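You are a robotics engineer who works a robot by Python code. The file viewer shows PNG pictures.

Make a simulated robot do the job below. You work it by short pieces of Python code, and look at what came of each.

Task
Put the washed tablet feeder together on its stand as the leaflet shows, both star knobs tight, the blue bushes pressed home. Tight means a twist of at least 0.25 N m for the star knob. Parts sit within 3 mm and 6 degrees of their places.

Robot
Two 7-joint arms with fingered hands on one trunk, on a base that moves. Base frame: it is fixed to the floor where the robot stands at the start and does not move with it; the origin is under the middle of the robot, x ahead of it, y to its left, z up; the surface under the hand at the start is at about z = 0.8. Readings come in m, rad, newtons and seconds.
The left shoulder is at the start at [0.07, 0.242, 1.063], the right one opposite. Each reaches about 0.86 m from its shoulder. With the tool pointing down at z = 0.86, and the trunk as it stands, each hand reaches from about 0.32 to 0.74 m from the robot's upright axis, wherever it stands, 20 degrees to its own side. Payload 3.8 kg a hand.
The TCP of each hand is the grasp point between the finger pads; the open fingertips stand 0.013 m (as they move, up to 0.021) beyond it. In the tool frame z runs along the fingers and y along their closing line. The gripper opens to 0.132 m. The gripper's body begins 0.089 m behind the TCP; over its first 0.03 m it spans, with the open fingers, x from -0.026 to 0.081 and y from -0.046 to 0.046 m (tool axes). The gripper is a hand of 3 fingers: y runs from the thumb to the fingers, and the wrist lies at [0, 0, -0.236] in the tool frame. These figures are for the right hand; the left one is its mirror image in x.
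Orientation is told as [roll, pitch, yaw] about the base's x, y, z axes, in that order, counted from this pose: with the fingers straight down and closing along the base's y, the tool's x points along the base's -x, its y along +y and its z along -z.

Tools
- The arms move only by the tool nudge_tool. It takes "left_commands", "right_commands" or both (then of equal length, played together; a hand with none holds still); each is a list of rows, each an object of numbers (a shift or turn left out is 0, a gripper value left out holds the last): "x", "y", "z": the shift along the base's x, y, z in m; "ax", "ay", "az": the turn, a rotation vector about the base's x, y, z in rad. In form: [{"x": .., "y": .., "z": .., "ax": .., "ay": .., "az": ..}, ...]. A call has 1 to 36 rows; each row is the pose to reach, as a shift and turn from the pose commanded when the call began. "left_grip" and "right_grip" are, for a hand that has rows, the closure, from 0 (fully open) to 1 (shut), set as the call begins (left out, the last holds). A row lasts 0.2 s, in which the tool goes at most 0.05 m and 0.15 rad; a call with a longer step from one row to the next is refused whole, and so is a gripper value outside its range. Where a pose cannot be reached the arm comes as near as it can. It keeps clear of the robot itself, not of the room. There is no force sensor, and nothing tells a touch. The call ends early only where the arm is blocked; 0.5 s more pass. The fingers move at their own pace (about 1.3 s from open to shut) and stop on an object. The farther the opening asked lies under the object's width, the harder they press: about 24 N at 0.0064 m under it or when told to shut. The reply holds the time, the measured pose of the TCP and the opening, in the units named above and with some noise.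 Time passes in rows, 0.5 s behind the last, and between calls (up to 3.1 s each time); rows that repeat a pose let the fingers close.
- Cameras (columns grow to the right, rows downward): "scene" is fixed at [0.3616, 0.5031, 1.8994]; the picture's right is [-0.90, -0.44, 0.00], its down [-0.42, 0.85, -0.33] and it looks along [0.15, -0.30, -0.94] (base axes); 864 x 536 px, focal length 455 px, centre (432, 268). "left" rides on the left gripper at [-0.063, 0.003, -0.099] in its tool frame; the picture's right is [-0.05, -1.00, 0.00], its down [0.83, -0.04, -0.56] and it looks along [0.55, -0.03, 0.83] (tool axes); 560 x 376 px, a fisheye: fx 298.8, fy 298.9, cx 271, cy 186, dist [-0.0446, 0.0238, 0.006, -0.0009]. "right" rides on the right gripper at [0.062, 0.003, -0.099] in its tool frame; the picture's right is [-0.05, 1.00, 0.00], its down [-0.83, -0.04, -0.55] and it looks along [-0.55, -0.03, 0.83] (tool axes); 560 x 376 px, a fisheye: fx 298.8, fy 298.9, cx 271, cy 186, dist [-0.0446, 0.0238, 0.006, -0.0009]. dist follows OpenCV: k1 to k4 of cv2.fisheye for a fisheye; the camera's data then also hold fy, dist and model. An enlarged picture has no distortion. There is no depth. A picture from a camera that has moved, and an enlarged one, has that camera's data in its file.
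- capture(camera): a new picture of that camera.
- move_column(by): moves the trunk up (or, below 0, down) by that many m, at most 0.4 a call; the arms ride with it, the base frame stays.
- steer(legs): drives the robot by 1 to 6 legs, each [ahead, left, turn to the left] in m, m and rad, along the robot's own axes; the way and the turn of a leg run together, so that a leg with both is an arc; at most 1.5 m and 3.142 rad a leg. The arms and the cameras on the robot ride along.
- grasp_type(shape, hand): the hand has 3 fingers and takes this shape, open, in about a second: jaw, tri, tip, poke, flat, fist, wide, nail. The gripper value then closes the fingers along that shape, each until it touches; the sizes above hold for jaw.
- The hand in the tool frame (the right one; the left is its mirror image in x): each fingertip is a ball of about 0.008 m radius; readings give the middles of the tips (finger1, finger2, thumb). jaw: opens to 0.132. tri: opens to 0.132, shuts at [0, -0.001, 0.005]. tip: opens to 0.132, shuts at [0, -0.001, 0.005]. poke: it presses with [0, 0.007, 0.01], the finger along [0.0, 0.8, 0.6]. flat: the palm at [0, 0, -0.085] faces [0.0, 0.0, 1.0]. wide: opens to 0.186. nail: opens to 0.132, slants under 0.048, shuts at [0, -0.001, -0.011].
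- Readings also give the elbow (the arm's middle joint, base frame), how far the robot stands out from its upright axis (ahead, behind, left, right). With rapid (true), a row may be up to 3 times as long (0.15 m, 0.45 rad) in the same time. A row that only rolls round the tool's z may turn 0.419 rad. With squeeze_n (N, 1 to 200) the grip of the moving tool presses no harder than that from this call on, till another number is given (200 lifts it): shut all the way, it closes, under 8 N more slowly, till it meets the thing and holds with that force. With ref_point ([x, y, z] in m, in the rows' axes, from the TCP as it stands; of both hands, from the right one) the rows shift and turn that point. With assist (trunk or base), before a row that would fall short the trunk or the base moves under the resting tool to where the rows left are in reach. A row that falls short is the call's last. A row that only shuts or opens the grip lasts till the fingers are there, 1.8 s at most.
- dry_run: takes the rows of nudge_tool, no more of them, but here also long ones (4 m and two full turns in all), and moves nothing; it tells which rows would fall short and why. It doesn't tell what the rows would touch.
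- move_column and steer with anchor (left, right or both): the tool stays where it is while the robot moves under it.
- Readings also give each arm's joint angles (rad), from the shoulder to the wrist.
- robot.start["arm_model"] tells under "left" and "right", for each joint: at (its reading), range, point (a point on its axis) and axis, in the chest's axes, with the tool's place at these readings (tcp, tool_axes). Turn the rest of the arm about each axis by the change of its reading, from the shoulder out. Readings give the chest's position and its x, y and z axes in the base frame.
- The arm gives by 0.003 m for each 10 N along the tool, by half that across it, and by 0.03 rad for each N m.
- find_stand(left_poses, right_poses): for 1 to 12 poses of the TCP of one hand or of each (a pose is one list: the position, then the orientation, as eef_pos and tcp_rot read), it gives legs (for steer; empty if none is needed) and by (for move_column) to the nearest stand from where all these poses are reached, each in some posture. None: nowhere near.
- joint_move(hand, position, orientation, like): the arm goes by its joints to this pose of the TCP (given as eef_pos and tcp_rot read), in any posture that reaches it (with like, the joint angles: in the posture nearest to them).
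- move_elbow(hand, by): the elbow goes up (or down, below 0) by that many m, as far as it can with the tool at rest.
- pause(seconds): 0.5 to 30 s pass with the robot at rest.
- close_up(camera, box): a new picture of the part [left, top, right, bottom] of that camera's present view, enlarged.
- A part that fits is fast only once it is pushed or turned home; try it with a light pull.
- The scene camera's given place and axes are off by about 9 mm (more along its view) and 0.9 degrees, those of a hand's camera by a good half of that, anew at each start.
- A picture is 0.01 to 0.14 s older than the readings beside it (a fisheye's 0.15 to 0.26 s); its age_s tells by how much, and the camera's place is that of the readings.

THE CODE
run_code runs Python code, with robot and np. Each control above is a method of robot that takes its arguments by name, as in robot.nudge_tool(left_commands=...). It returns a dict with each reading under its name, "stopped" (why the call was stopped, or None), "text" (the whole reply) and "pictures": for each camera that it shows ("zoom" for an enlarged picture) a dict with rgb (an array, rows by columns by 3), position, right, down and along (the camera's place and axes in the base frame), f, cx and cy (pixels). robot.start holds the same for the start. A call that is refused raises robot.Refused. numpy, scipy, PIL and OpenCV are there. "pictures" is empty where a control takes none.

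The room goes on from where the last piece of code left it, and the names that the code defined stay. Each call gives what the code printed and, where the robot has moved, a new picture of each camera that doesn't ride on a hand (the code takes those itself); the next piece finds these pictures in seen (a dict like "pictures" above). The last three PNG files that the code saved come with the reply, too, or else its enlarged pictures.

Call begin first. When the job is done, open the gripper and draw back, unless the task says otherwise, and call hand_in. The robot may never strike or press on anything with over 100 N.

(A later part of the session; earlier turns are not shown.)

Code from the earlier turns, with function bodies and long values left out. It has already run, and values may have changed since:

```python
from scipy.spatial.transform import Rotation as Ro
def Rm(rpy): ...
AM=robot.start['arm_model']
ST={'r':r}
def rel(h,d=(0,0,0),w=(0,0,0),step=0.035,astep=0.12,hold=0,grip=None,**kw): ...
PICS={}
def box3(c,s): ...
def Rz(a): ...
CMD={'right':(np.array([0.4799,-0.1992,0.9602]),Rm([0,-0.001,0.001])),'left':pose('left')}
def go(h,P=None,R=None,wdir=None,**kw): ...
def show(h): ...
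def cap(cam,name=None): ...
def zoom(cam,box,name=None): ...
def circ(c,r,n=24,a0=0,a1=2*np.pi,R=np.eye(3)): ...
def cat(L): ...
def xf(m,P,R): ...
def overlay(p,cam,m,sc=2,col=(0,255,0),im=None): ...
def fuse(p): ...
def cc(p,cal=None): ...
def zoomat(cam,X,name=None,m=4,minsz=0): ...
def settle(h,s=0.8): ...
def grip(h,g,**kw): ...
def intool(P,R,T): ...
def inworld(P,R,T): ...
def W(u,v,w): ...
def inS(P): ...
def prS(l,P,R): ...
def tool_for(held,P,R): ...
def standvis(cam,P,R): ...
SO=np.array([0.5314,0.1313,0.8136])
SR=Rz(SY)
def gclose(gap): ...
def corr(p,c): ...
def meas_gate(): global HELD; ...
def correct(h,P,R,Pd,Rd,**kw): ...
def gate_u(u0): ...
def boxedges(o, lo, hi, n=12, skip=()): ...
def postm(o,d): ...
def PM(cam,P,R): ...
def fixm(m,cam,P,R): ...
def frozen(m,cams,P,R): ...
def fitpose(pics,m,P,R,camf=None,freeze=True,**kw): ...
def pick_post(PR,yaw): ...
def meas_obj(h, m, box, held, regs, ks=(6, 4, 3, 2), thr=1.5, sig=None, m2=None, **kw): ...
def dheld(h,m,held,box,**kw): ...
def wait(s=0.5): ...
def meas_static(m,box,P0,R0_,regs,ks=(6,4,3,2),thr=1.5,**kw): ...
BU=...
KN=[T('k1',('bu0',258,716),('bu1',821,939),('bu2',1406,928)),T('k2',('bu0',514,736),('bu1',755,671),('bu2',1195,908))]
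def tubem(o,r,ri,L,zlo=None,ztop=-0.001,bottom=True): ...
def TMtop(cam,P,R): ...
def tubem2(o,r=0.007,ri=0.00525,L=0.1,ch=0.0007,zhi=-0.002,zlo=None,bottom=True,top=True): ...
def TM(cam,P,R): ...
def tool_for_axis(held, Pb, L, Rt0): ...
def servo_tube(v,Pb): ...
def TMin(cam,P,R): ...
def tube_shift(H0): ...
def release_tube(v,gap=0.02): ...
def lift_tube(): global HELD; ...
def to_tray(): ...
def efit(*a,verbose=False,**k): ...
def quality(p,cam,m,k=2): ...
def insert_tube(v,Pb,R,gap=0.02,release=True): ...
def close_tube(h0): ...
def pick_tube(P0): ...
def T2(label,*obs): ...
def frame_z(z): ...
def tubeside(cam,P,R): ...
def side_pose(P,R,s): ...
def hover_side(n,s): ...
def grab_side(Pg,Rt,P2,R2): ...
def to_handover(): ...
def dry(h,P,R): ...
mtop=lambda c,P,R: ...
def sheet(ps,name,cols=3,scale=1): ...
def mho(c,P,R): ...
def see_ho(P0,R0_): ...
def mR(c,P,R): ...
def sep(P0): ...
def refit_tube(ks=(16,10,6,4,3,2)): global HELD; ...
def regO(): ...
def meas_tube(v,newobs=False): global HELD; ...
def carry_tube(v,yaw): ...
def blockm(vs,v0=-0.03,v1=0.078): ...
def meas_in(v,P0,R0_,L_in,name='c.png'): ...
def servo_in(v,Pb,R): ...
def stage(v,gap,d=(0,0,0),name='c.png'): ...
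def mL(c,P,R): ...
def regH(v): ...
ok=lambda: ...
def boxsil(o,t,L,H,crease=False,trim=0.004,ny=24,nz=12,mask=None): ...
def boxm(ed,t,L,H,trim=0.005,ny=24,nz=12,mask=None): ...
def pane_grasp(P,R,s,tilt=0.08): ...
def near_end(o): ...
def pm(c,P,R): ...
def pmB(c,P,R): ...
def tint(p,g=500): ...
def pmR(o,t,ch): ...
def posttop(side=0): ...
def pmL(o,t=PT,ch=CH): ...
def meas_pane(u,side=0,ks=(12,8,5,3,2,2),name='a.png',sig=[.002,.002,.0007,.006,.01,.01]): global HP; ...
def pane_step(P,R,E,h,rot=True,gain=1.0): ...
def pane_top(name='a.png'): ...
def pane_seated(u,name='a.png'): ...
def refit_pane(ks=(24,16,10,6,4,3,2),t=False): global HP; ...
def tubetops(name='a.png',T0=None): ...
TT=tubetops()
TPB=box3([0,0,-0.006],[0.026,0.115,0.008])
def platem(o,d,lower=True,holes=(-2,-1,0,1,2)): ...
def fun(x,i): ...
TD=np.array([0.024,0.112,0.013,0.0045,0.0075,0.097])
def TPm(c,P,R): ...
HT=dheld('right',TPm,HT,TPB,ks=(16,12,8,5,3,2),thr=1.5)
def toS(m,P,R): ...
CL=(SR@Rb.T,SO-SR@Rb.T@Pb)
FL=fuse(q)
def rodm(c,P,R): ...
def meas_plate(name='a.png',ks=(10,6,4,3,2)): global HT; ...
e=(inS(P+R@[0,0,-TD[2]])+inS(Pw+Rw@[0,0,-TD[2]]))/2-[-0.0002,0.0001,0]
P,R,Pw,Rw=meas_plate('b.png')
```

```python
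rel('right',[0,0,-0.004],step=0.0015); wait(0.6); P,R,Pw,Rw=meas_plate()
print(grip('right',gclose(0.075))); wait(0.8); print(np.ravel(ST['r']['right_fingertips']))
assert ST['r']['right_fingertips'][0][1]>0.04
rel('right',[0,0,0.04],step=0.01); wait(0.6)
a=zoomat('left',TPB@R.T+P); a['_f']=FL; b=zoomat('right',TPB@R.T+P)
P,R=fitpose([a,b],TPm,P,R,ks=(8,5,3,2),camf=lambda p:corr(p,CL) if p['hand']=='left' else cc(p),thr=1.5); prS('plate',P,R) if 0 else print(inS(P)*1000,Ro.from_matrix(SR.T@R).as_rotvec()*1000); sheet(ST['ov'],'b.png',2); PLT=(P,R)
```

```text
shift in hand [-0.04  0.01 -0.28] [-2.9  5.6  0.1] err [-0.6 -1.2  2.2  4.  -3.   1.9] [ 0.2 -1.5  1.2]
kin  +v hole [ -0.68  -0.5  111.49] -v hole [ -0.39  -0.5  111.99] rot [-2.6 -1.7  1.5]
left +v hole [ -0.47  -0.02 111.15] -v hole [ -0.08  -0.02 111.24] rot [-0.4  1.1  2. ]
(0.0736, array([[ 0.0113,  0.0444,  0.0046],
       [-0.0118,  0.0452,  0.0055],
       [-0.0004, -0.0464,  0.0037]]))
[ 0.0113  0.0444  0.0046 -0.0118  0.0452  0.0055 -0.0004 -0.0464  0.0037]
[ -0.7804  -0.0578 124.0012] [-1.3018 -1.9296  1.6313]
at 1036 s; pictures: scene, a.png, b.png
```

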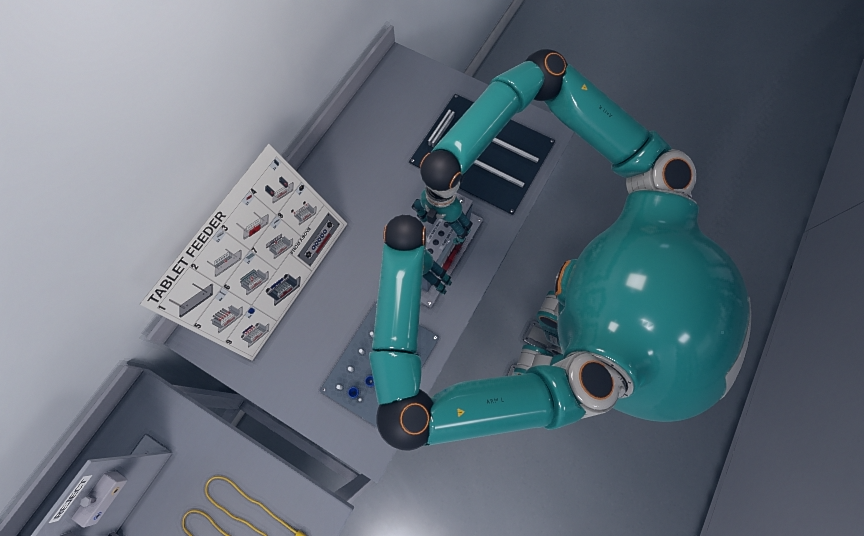

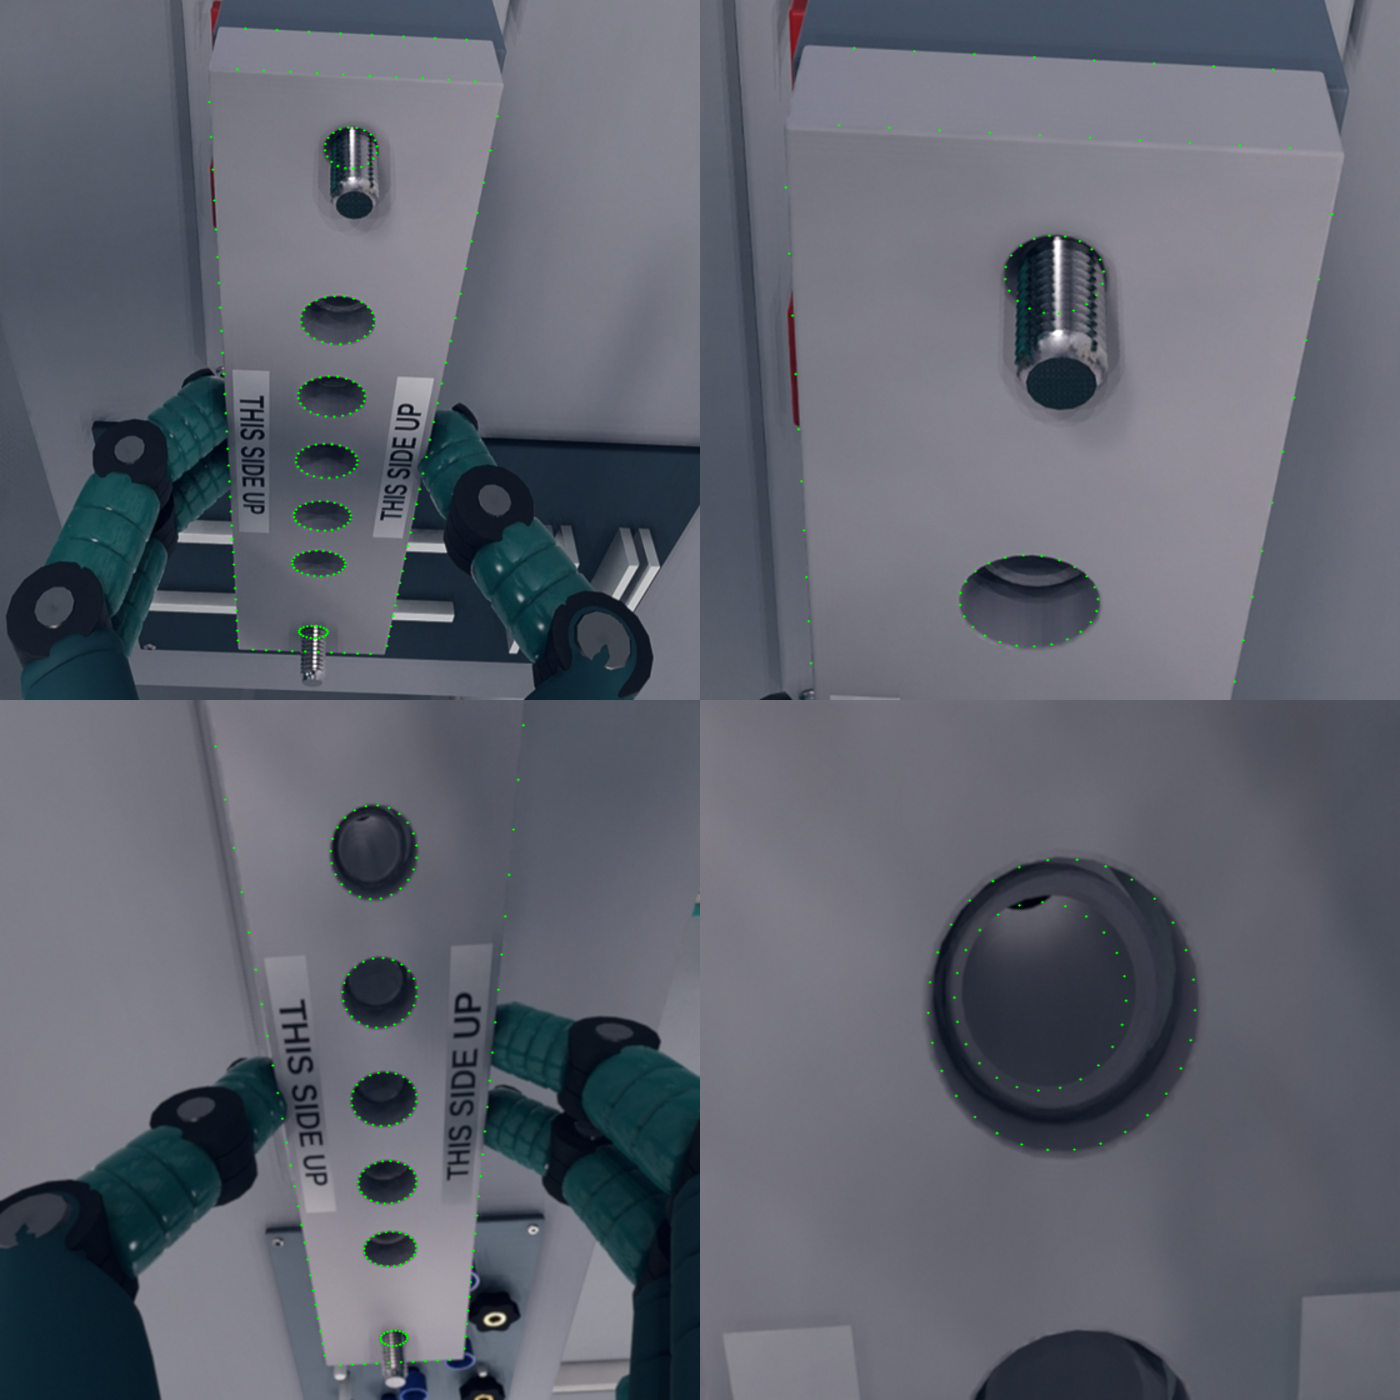

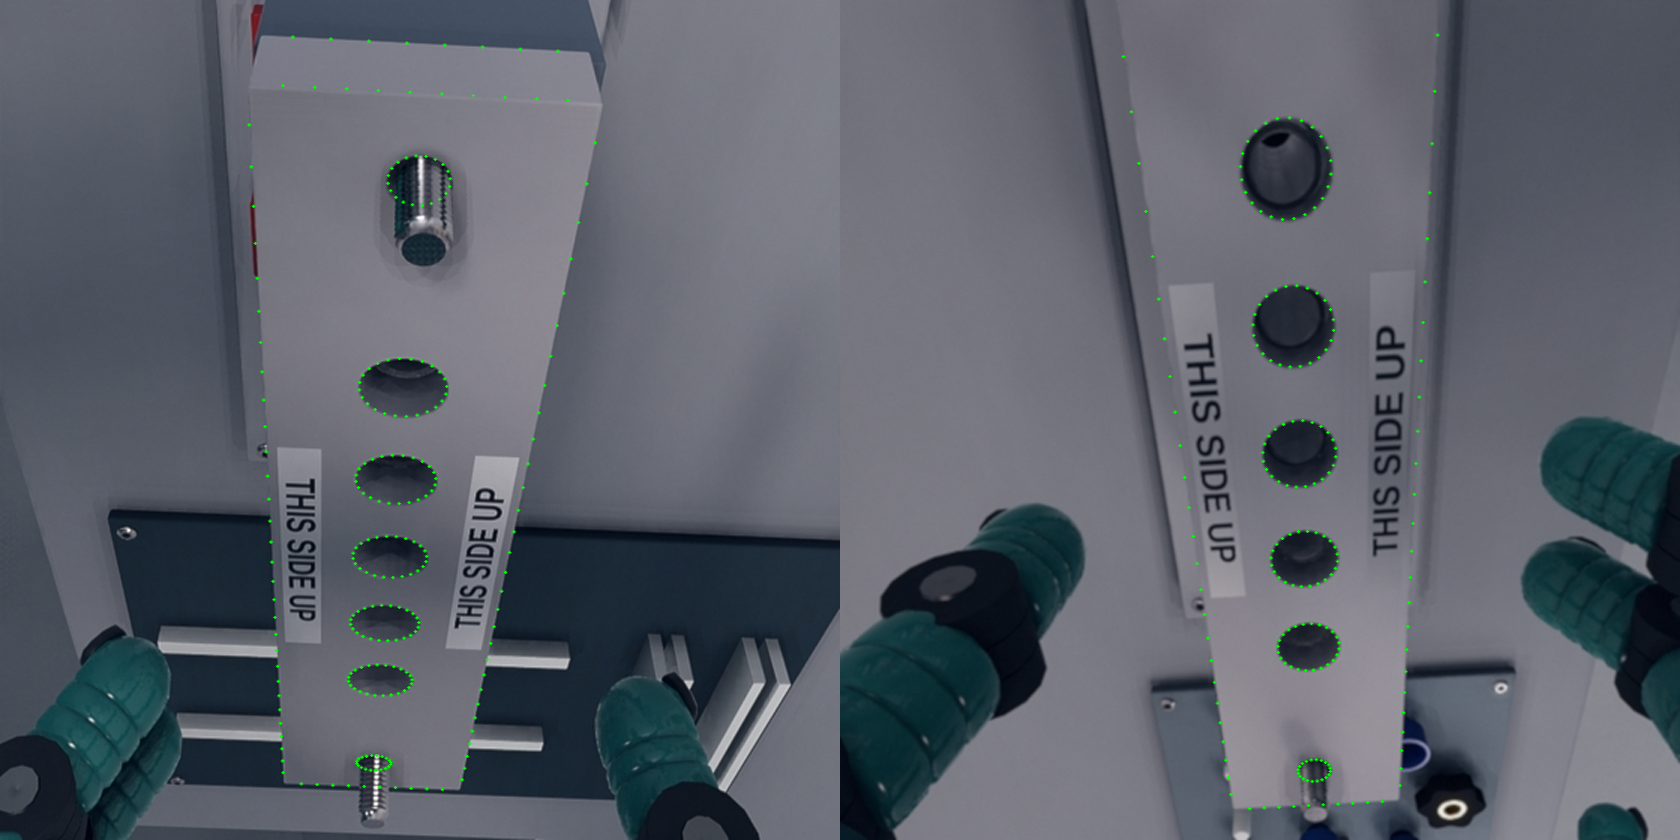

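```python
TD[2]=0.014
rel('right',[0,0,0.05]); go('right',[0.52,-0.1,1.04],[0,0,0.3],grip=0.0)
rel('left',[0,0,0.06]); 
K0=np.array([0.4706,0.4101,0.815]); K1=np.array([0.4763,0.5252,0.815]); print(KN,BU)
views=[([0.47,0.44,0.90],[0,0,np.pi/2]),([0.49,0.44,0.895],[0,0,0.0]),([0.56,0.47,0.875],[0,0.35,0.0])]
for k,(Pv,e) in enumerate(views):
    go('left',np.array(Pv)*[1,1,0]+[0,0,max(Pv[2],CMD['left'][0][2]-0.03)],e); go('left',Pv,e,step=0.02); settle('left'); show('left')
    zoomat('left',box3(K0,[0.022,0.022,0.012]),'k0%d'%k); zoomat('left',box3(K1,[0.022,0.022,0.012]),'k1%d'%k); cap('left','kc%d'%k)
sheet([PICS['k%d%d'%(i,k)] for i in(0,1) for k in range(3)],'a.png',3); sheet([PICS['kc%d'%k] for k in range(3)],'b.png',3)
```

```text
[array([0.4706, 0.4101, 0.8213]), array([0.4763, 0.5252, 0.8211])] [array([0.4952, 0.3579, 0.8248]), array([0.4962, 0.4532, 0.825 ]), array([0.5449, 0.44  , 0.8249]), array([0.5337, 0.4995, 0.8258]), array([0.5561, 0.5402, 0.826 ])]
left cmd [0.47 0.44 0.9 ] [0.    0.    1.571] err [-1.  -0.2  0.2 -1.  -0.   0.2] gap 0.1316 q [ 1.96  1.78 -1.41  2.19 -1.34  1.45  0.84] t 1044.4
left cmd [0.49  0.44  0.895] [0. 0. 0.] err [ 0.4  0.8 -0.4  2.   4.   6. ] gap 0.1316 q [ 2.    1.73 -1.48  2.12 -1.35  1.44 -0.75] t 1048.7
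left cmd [0.56  0.47  0.875] [0.   0.35 0.  ] err [-0.3 -0.7  0.  -0.9  0.   0.3] gap 0.1316 q [ 1.94  1.37 -1.52  1.44 -1.2   1.74 -1.09] t 1051.0
at 1051 s; pictures: scene, a.png, b.png
```

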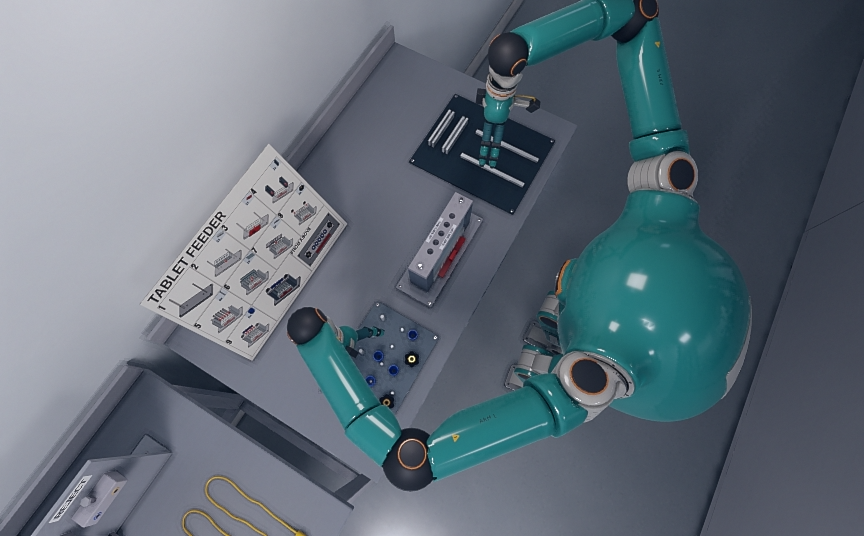

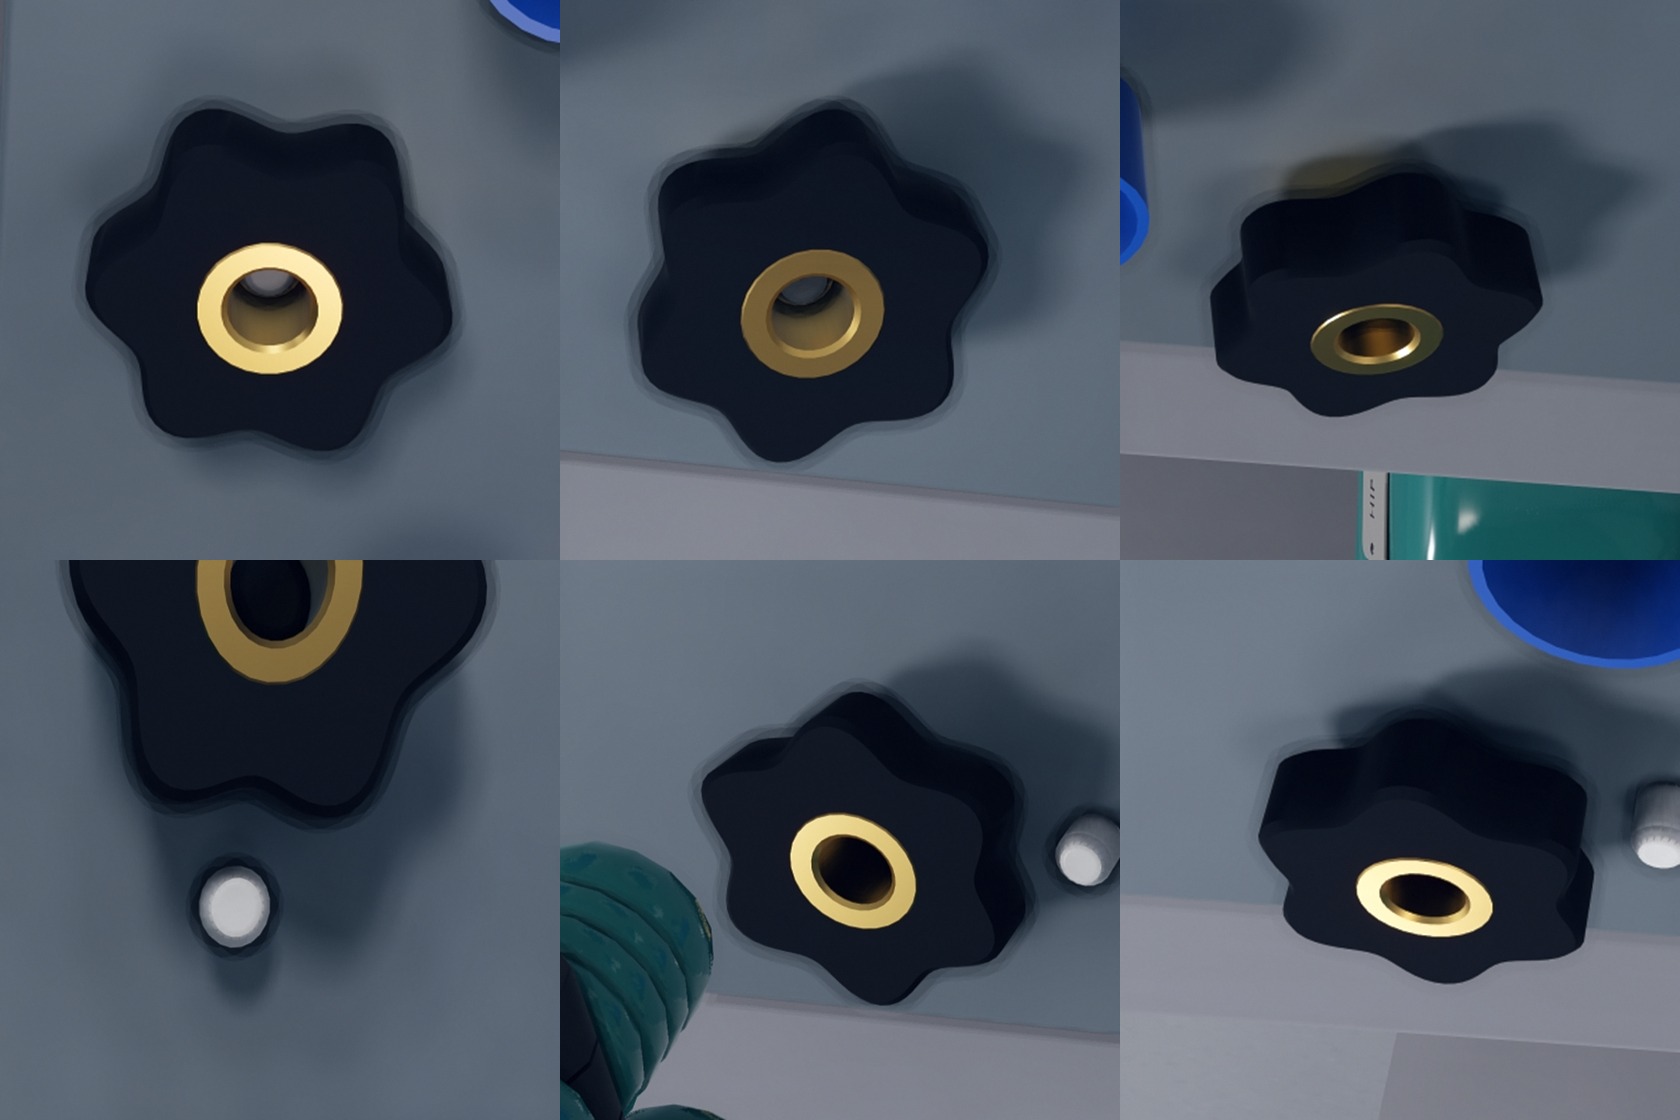

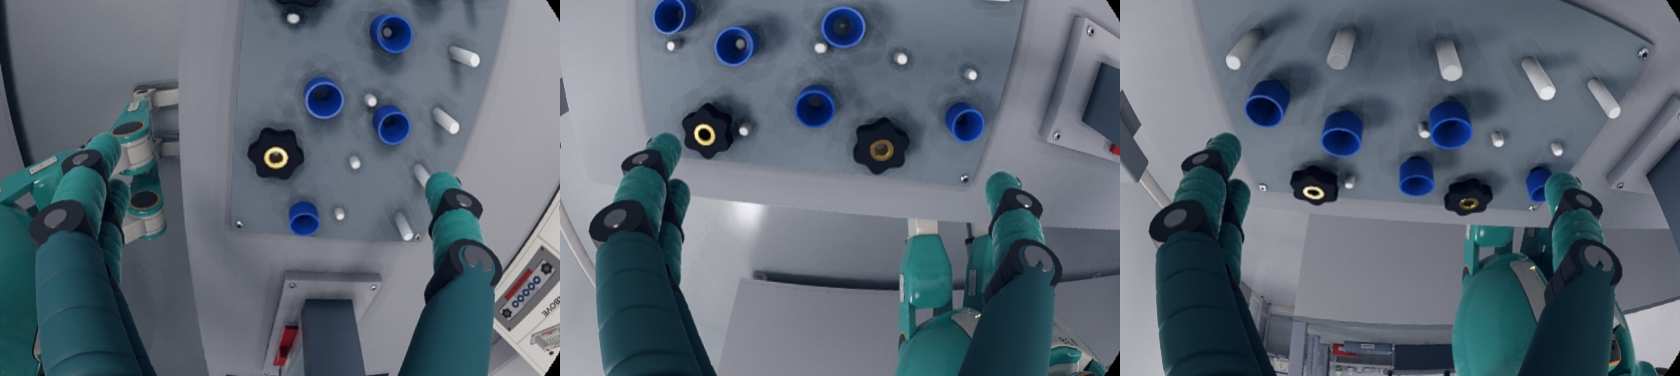

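```python
def starpts(r0,a,b=0,n=96,z=0):
    t=(np.arange(n)+0.5)/n*2*np.pi; r=r0+a*np.cos(6*t)+b*np.cos(12*t); dr=-6*a*np.sin(6*t)-12*b*np.sin(12*t)
    P=np.c_[r*np.cos(t),r*np.sin(t),z+0*t]; D=np.c_[dr*np.cos(t)-r*np.sin(t),dr*np.sin(t)+r*np.cos(t),0*t]; return P,D/np.linalg.norm(D,axis=1)[:,None]
def knobm(o,d,sel=None,lower=True):
    r0,a,b,th,ro,ri=d; P,D=starpts(r0,a,b); Pn,Dn=starpts(0.0175,0.002); N=np.c_[Dn[:,1],-Dn[:,0]]; v=o[:2]-Pn[:,:2]; v/=np.linalg.norm(v,axis=1)[:,None]
    f=(N*v).sum(1); g=(Pn[:,:2]/np.linalg.norm(Pn[:,:2],axis=1)[:,None]*v).sum(1)
    far=(f<-0.3)&(g<-0.3); near=(f>0.3)&(g>0.3)
    L=[(P[far],D[far]),circ([0,0,0],ro,32)]
    if lower: L.append((P[near]-[0,0,th],D[near]))
    return cat(L)
KNB={}
for i,K in enumerate((K0,K1)):
    ps=[PICS['k%d%d'%(i,k)] for k in range(3)]; cams=[cc(p) for p in ps]; P0=KN[i].copy(); d0=np.array([0.0175,0.002,0,0.0105,0.007,0.004])
    P0,_=fitpose(ps,circ([0,0,0],0.007,32),P0,np.eye(3),free=(0,1,2),ks=(16,10,6,3,2),thr=4)
    best=None
    for y0 in(-0.1,0.1):
        R0_=Rz(y0); os_=[R0_.T@(c['position']-P0) for c in cams]
        def fun(x,j): return cams[j],xf(knobm(os_[j],d0+np.r_[x[4:9],0]),P0+x[:3],Rz(y0+x[3]))
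        x=efit(ps,fun,np.zeros(9),ks=(20,14,8,5,3,2),thr=4,verbose=True); q=np.mean([quality(p,*fun(x,j)) for j,p in enumerate(ps)])
        if best is None or q>best[0]: best=(q,P0+x[:3],y0+x[3],d0+np.r_[x[4:9],0],[overlay(p,*fun(x,j),sc=1) for j,p in enumerate(ps)])
    print(best[0],best[1],best[2],best[3]*1000); KNB[i]=best
sheet(KNB[0][4]+KNB[1][4],'a.png',3)
z=zoom('scene',[140,140,350,365]); sheet([np.rot90(z['rgb'],3).copy()],'b.png',1,2.2)
```

```text
efit used [86, 49, 72] of 95 med 0.66
efit used [86, 50, 73] of 95 med 0.65
0.5571281211493616 [0.471  0.4107 0.8219] -0.048181652618971685 [16.5362  1.8044  0.0068 10.4708  7.4109  4.    ]
efit used [20, 50, 49] of 98 med 0.57
efit used [21, 73, 36] of 100 med 0.49
0.359057239057239 [0.4768 0.5249 0.8221] 0.0057225850888430185 [16.7113  1.5376 -0.1048 13.555   7.3646  4.    ]
at 1051 s; pictures: a.png, b.png
```

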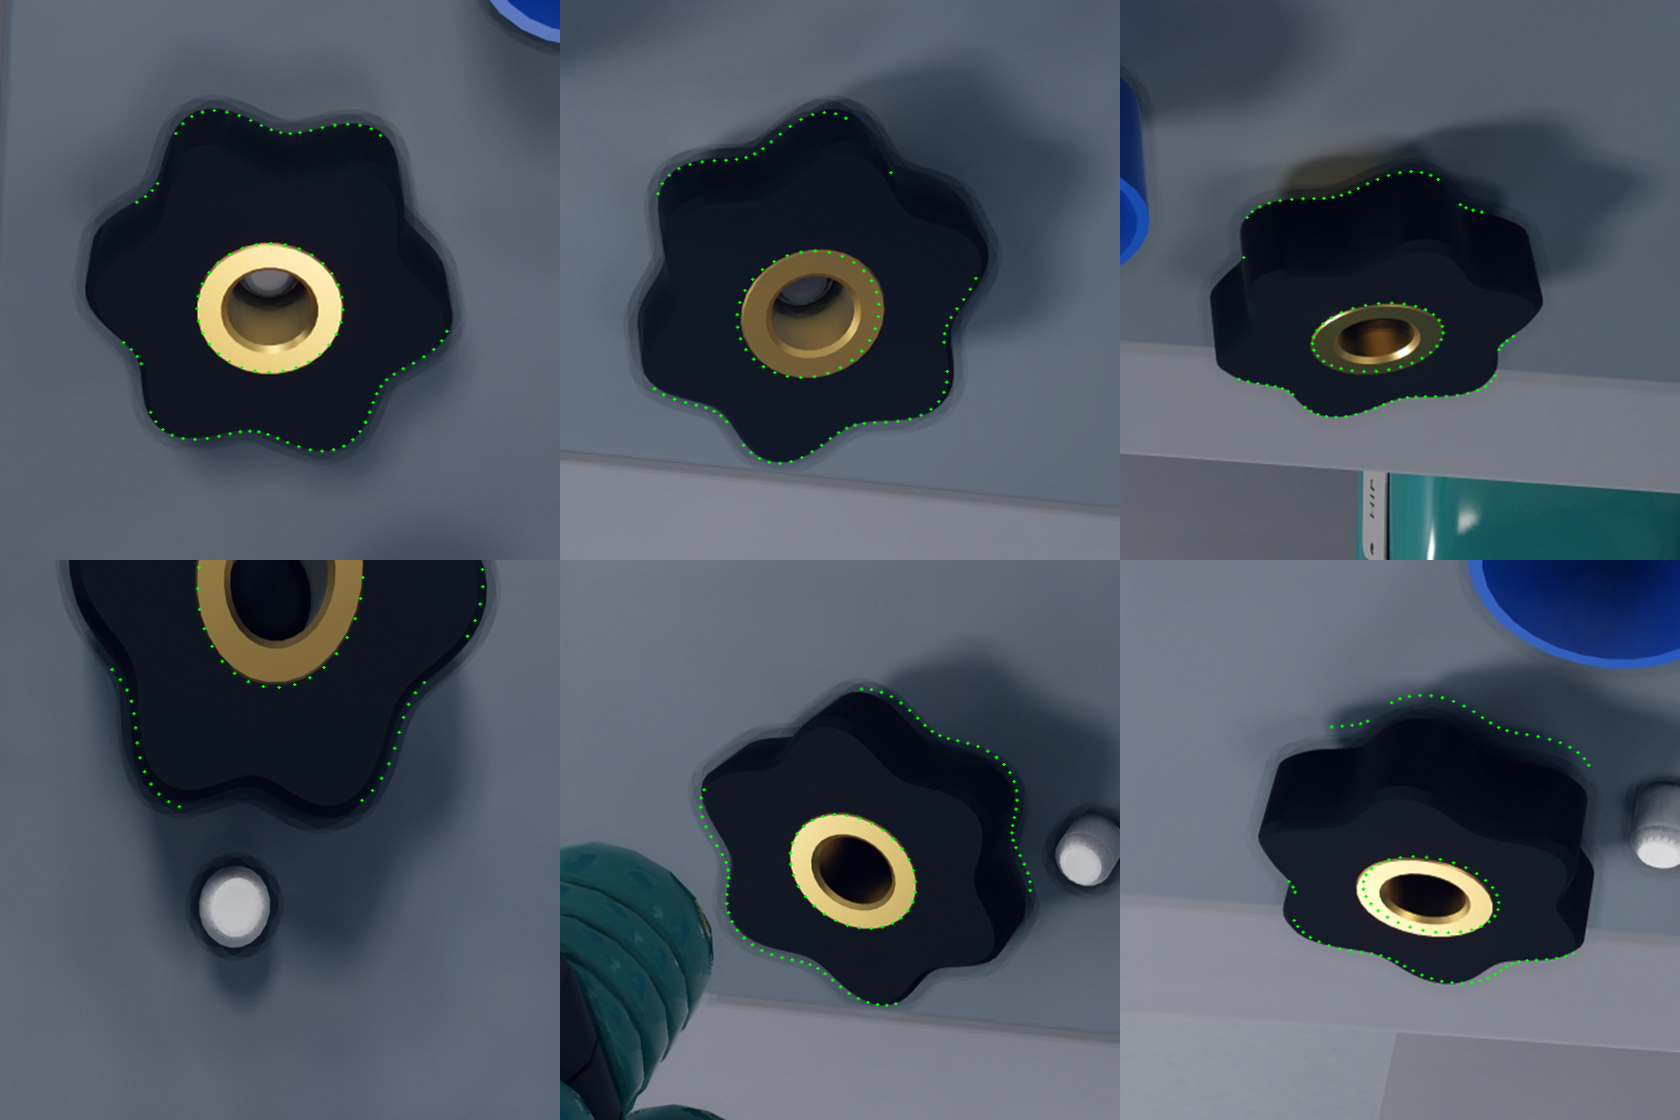

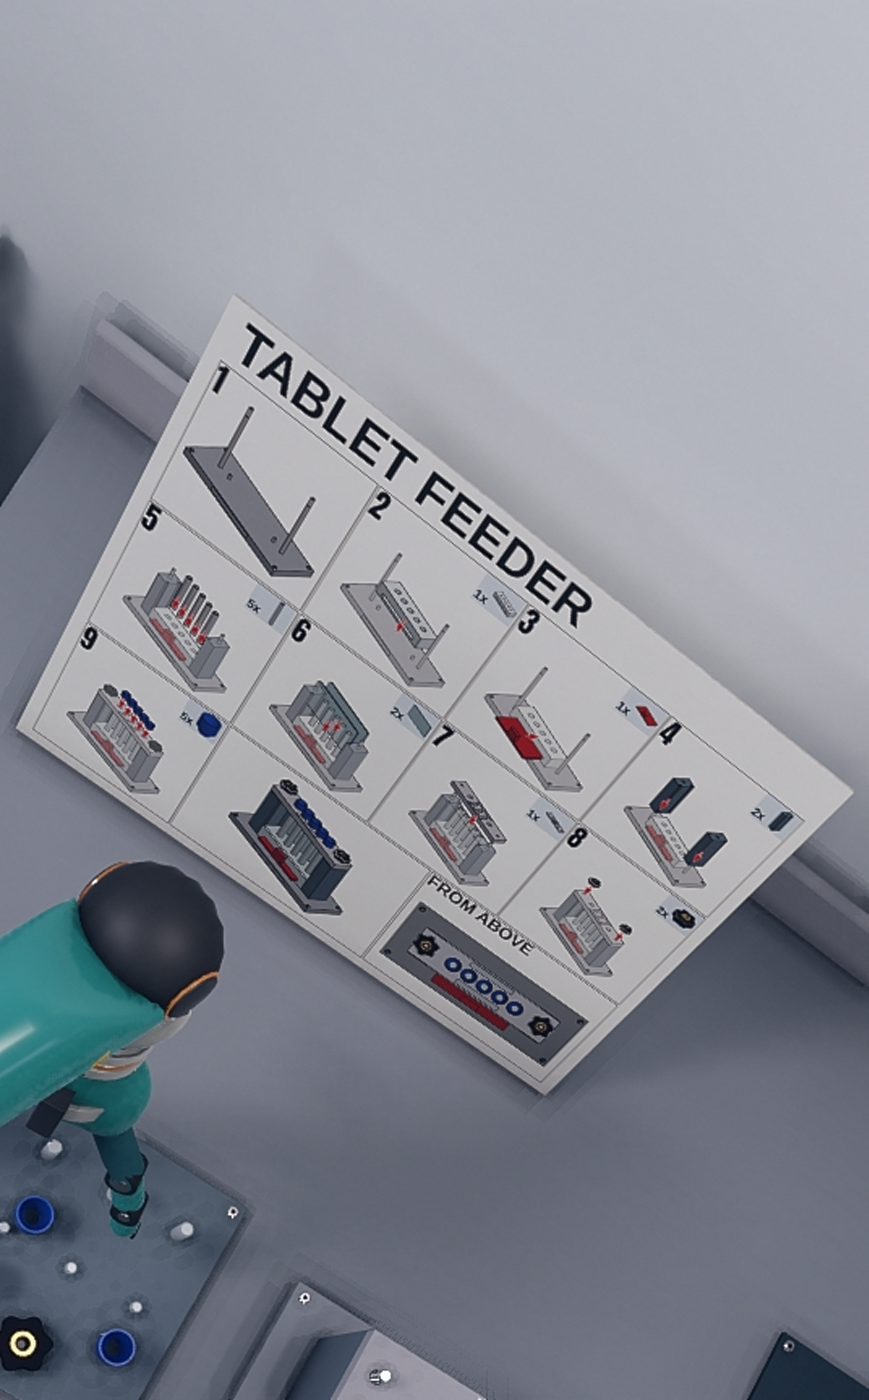

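```python
KD=np.array([0.0164,0.0018,0,0.0104,0.0074,0.004]); KBX=box3([0,0,-0.006],[0.021,0.021,0.008])
print(AM['left']['range'])
def KM(c,P,R): return knobm(R.T@(c['position']-P),KD)
def knob_hover(P0,y0,yaw):
    Rt=Rm([0,0,yaw]); Pg=P0-Rt@[0,-0.0005,0]
    go('left',Pg+[0,0,0.08],Rt,grip=gclose(0.044),squeeze_n=200); wait(0.8); go('left',Pg+[0,0,0.025],step=0.015); settle('left'); show('left')
    p=zoomat('left',KBX+P0); P,R=fitpose([p],KM,P0,Rz(y0),free=(0,1,5),ks=(16,10,6,4,3,2),thr=4); h=intool(P,R,fuse(p)); dy=Ro.from_matrix(R@Rz(-y0)).as_rotvec()[2]
    print((P-P0)*1000,dy,h[0]*1000); sheet(ST['ov']+[cap('left')],'a.png',2); return h,dy
h,dy=knob_hover(KNB[0][1],-0.048,-0.048+np.pi/3)
```

```text
[[-1.15192, 2.96706], [-0.40143, 2.56563], [-2.56563, 2.56563], [0.03491, 2.51327], [-2.86234, 2.86234], [-2.00713, 2.00713], [-3.00197, 3.00197]]
left cmd [0.4706 0.411  0.8469] [0.    0.    0.999] err [-0.1  0.5 -0.  -6.1  1.6 -1.2] gap 0.0432 q [ 1.89  1.68 -1.5   2.23 -1.46  1.32  0.39] t 1056.0
[-0.4936  0.2416  0.    ] -0.01041631407983534 [-0.1564 -0.4851 24.8452]
at 1056 s; pictures: scene, a.png
```

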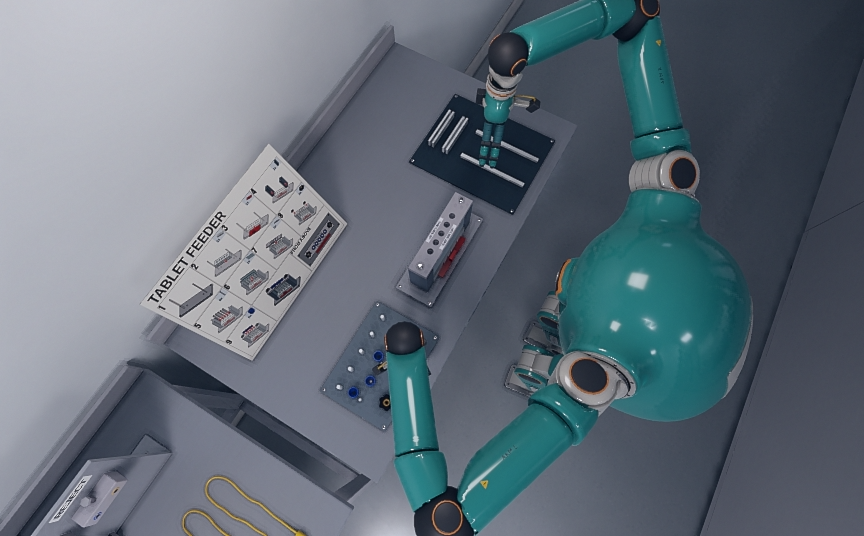

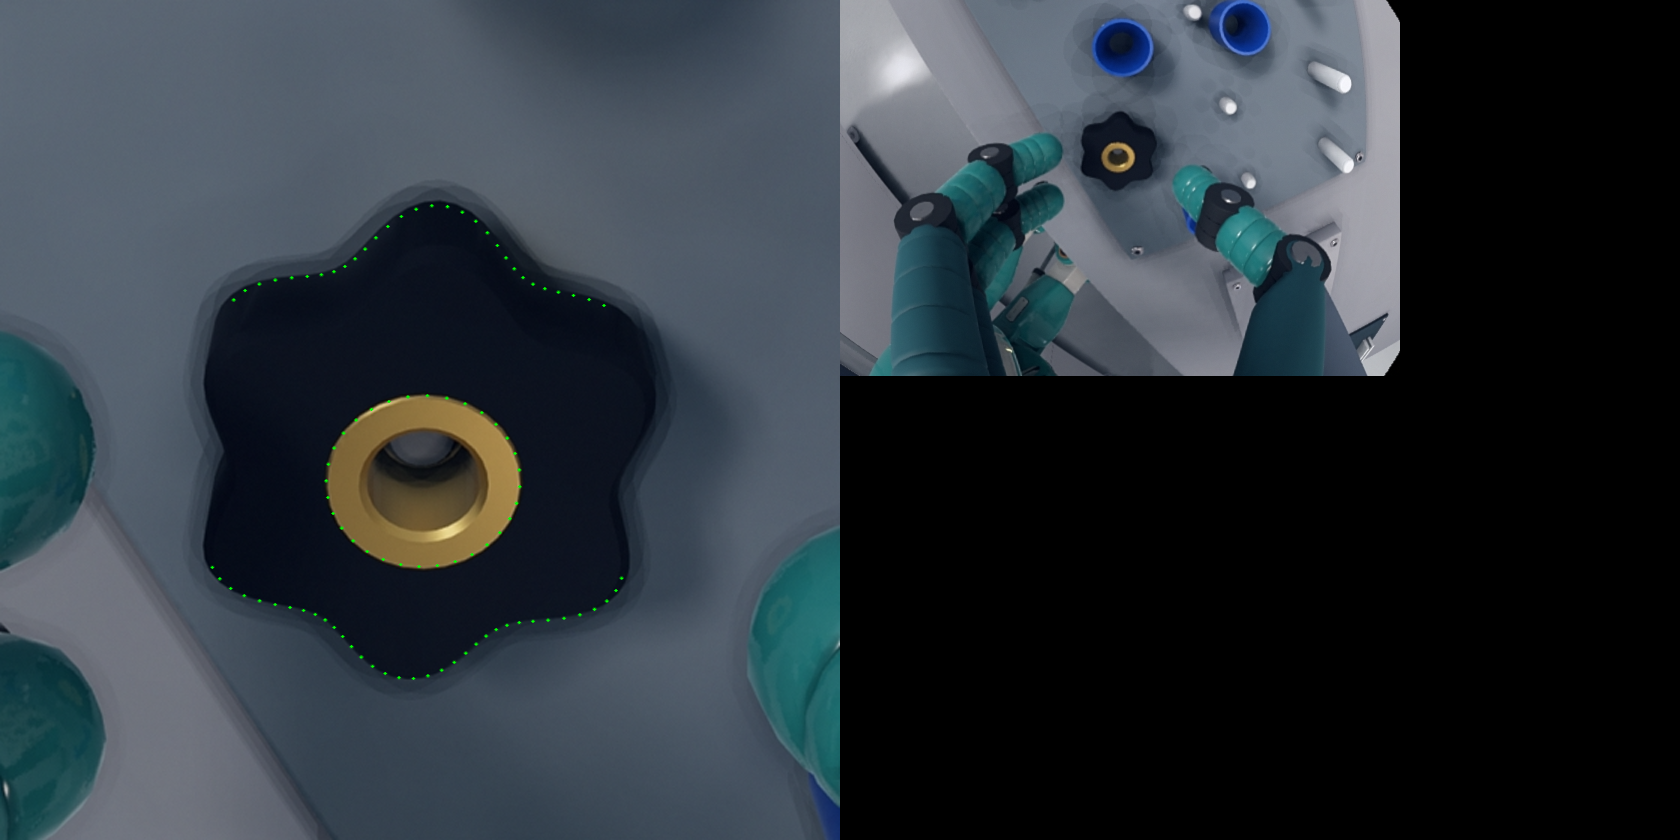

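```python
def knob_grab(h,dy):
    global HK
    rel('left',CMD['left'][1]@(h[0]-[0,-0.0003,0]),[0,0,dy],step=0.005); wait(0.6)
    HK=(np.array([0,-0.0003,0.0]),Rz(dy)@h[1]) ; HK=dheld('left',KM,HK,KBX,free=(0,1,2,5),ks=(12,8,5,3,2),thr=4); print('before',HK[0]*1000)
    print(grip('left',gclose(0.034))[0]); print(grip('left',1.0)); wait(0.8)
    HK=dheld('left',KM,HK,KBX,ks=(16,12,8,5,3,2),thr=4); ov=ST['ov']
    rel('left',[0,0,0.02],step=0.004); settle('left')
    HK=dheld('left',KM,HK,KBX,ks=(16,12,8,5,3,2),thr=4); print(HK[0]*1000,HK[1][:,2],HK[1][:,0],ST['r']['left_finger_gap'],np.ravel(ST['r']['left_fingertips'])); sheet(ov+ST['ov'],'a.png',2)
knob_grab(h,dy)
```

```text
shift in hand [-0.25 -0.3  -0.2 ] [-0.   0.  -4.2] err [-0.5 -0.4  0.6 -5.3  1.1  0.2] [-1.3 -0.4  1. ]
before [-0.251  -0.5968 -0.1974]
0.0345
(0.03, array([[-0.0122,  0.0224,  0.0051],
       [ 0.0115,  0.0218,  0.0052],
       [-0.0003, -0.0243,  0.004 ]]))
   shift in hand [ 0.16  1.21 -1.24] [ 14.5 -29.3  54.7] err [-0.4  0.1  0.4 -5.3  1.1  0.2] [-0.3  0.3  1. ]
   shift in hand [0.11 0.1  0.04] [-0.3  4.3  1.1] err [-0.8 -0.8 -0.3 -5.3  1.1  0.2] [-0.3  0.2  1. ]
[ 0.0275  0.7163 -1.3986] [ 0.0301  0.0151 -0.9994] [-0.455  -0.8901 -0.0271] 0.0302 [-0.0122  0.0224  0.0051  0.013   0.0225  0.005  -0.0003 -0.0243  0.004 ]
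at 1063 s; pictures: scene, a.png
```

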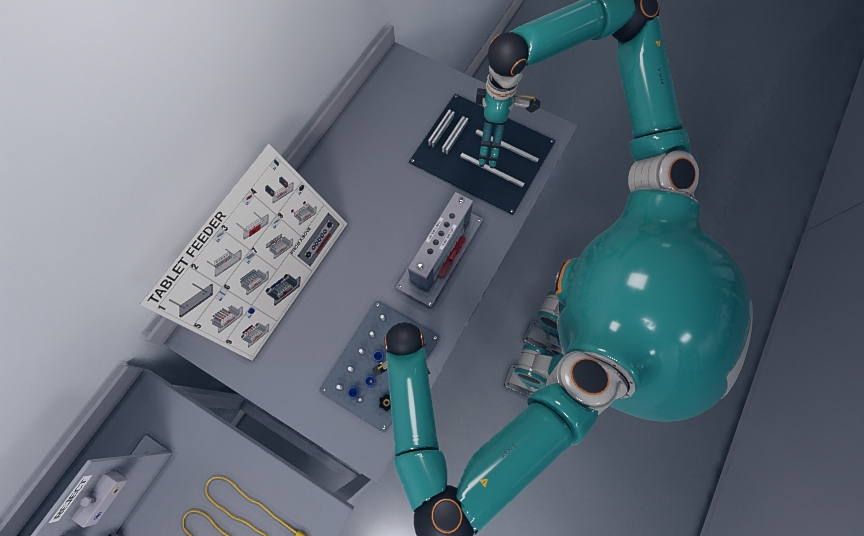

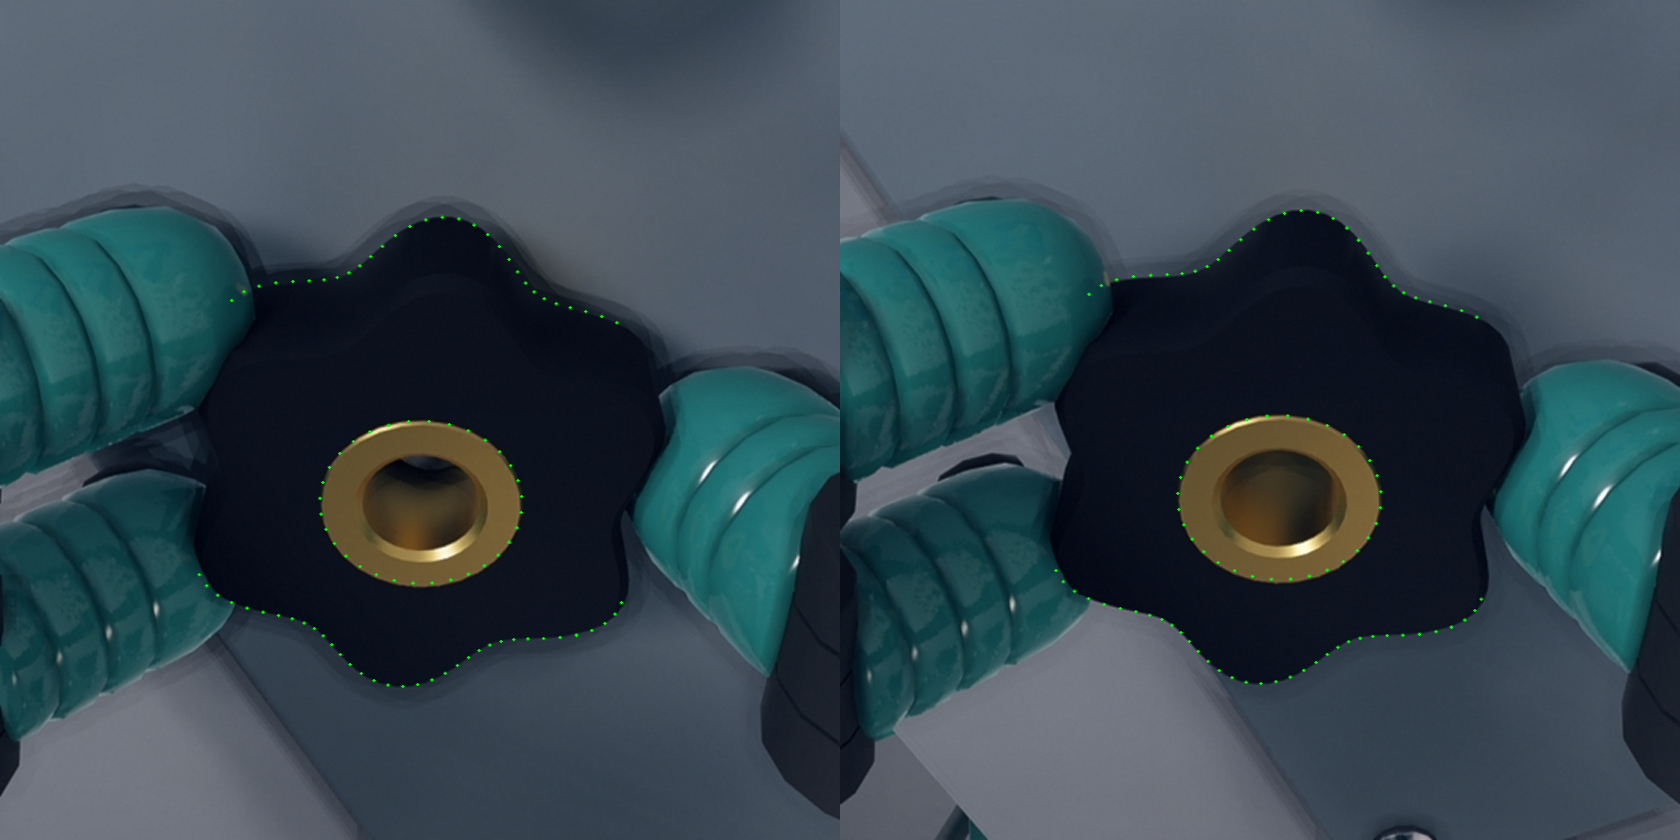

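```python
ROD={-1:W(-0.00045,-0.097,0.1387),1:W(-0.00045,0.097,0.1387)}; KH=0.0168
go('left',CMD['left'][0]*[1,1,0]+[0,0,1.02],step=0.025)
RO=SR@Rz(np.pi/2)@Rm([0,-0.6,0]); go('right',W(0,-0.215,0.2),RO); go('right',W(0,-0.215,0.115),step=0.02); show('right')
HK=(HK[0],Ro.from_rotvec(0.5*np.cross(HK[1][:,2],[0,0,-1])).as_matrix()@HK[1])
def knob_pose(Pk,yaw,held): return tool_for_axis(held,Pk,0,Rm([0,0,yaw]))
go('left',*knob_pose(ROD[-1]+[0,0,0.06],2.0,HK),step=0.025); show('left')
yaw0=2.0+2.75-ST['r']['left_joint angles'][6]; print(yaw0)
go('left',*knob_pose(ROD[-1]+[0,0,KH+0.008],yaw0,HK),step=0.01); settle('left'); show('left')
a=zoomat('right',box3(ROD[-1]+[0,0,0.005],[0.03,0.02,0.025])); b=cap('left')
sheet([a,b,cap('right')],'a.png',3,1.3)
```

```text
right cmd [ 0.5194 -0.0834  0.9286] [-0.    -0.6    1.515] err [-1.4 -0.5 -0.8  1.1  1.6 -2. ] gap 0.1315 q [ 1.91  1.67 -1.4   2.05  2.22 -1.01 -2.44] t 1069.3
left cmd [0.5262 0.0348 1.0109] [0.008 0.015 2.   ] err [-1.1  0.2  0.6  1.3  2.2  0.9] gap 0.0302 q [ 2.5   0.58 -1.52  1.42 -1.06  1.53  1.78] t 1073.0
2.968
left cmd [0.5257 0.0352 0.9757] [0.008 0.015 2.968] err [-1.   0.  -0.5  0.6 -0.   3. ] gap 0.0302 q [ 2.55  0.57 -1.68  1.49 -1.01  1.37  2.74] t 1075.9
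at 1076 s; pictures: scene, a.png
```

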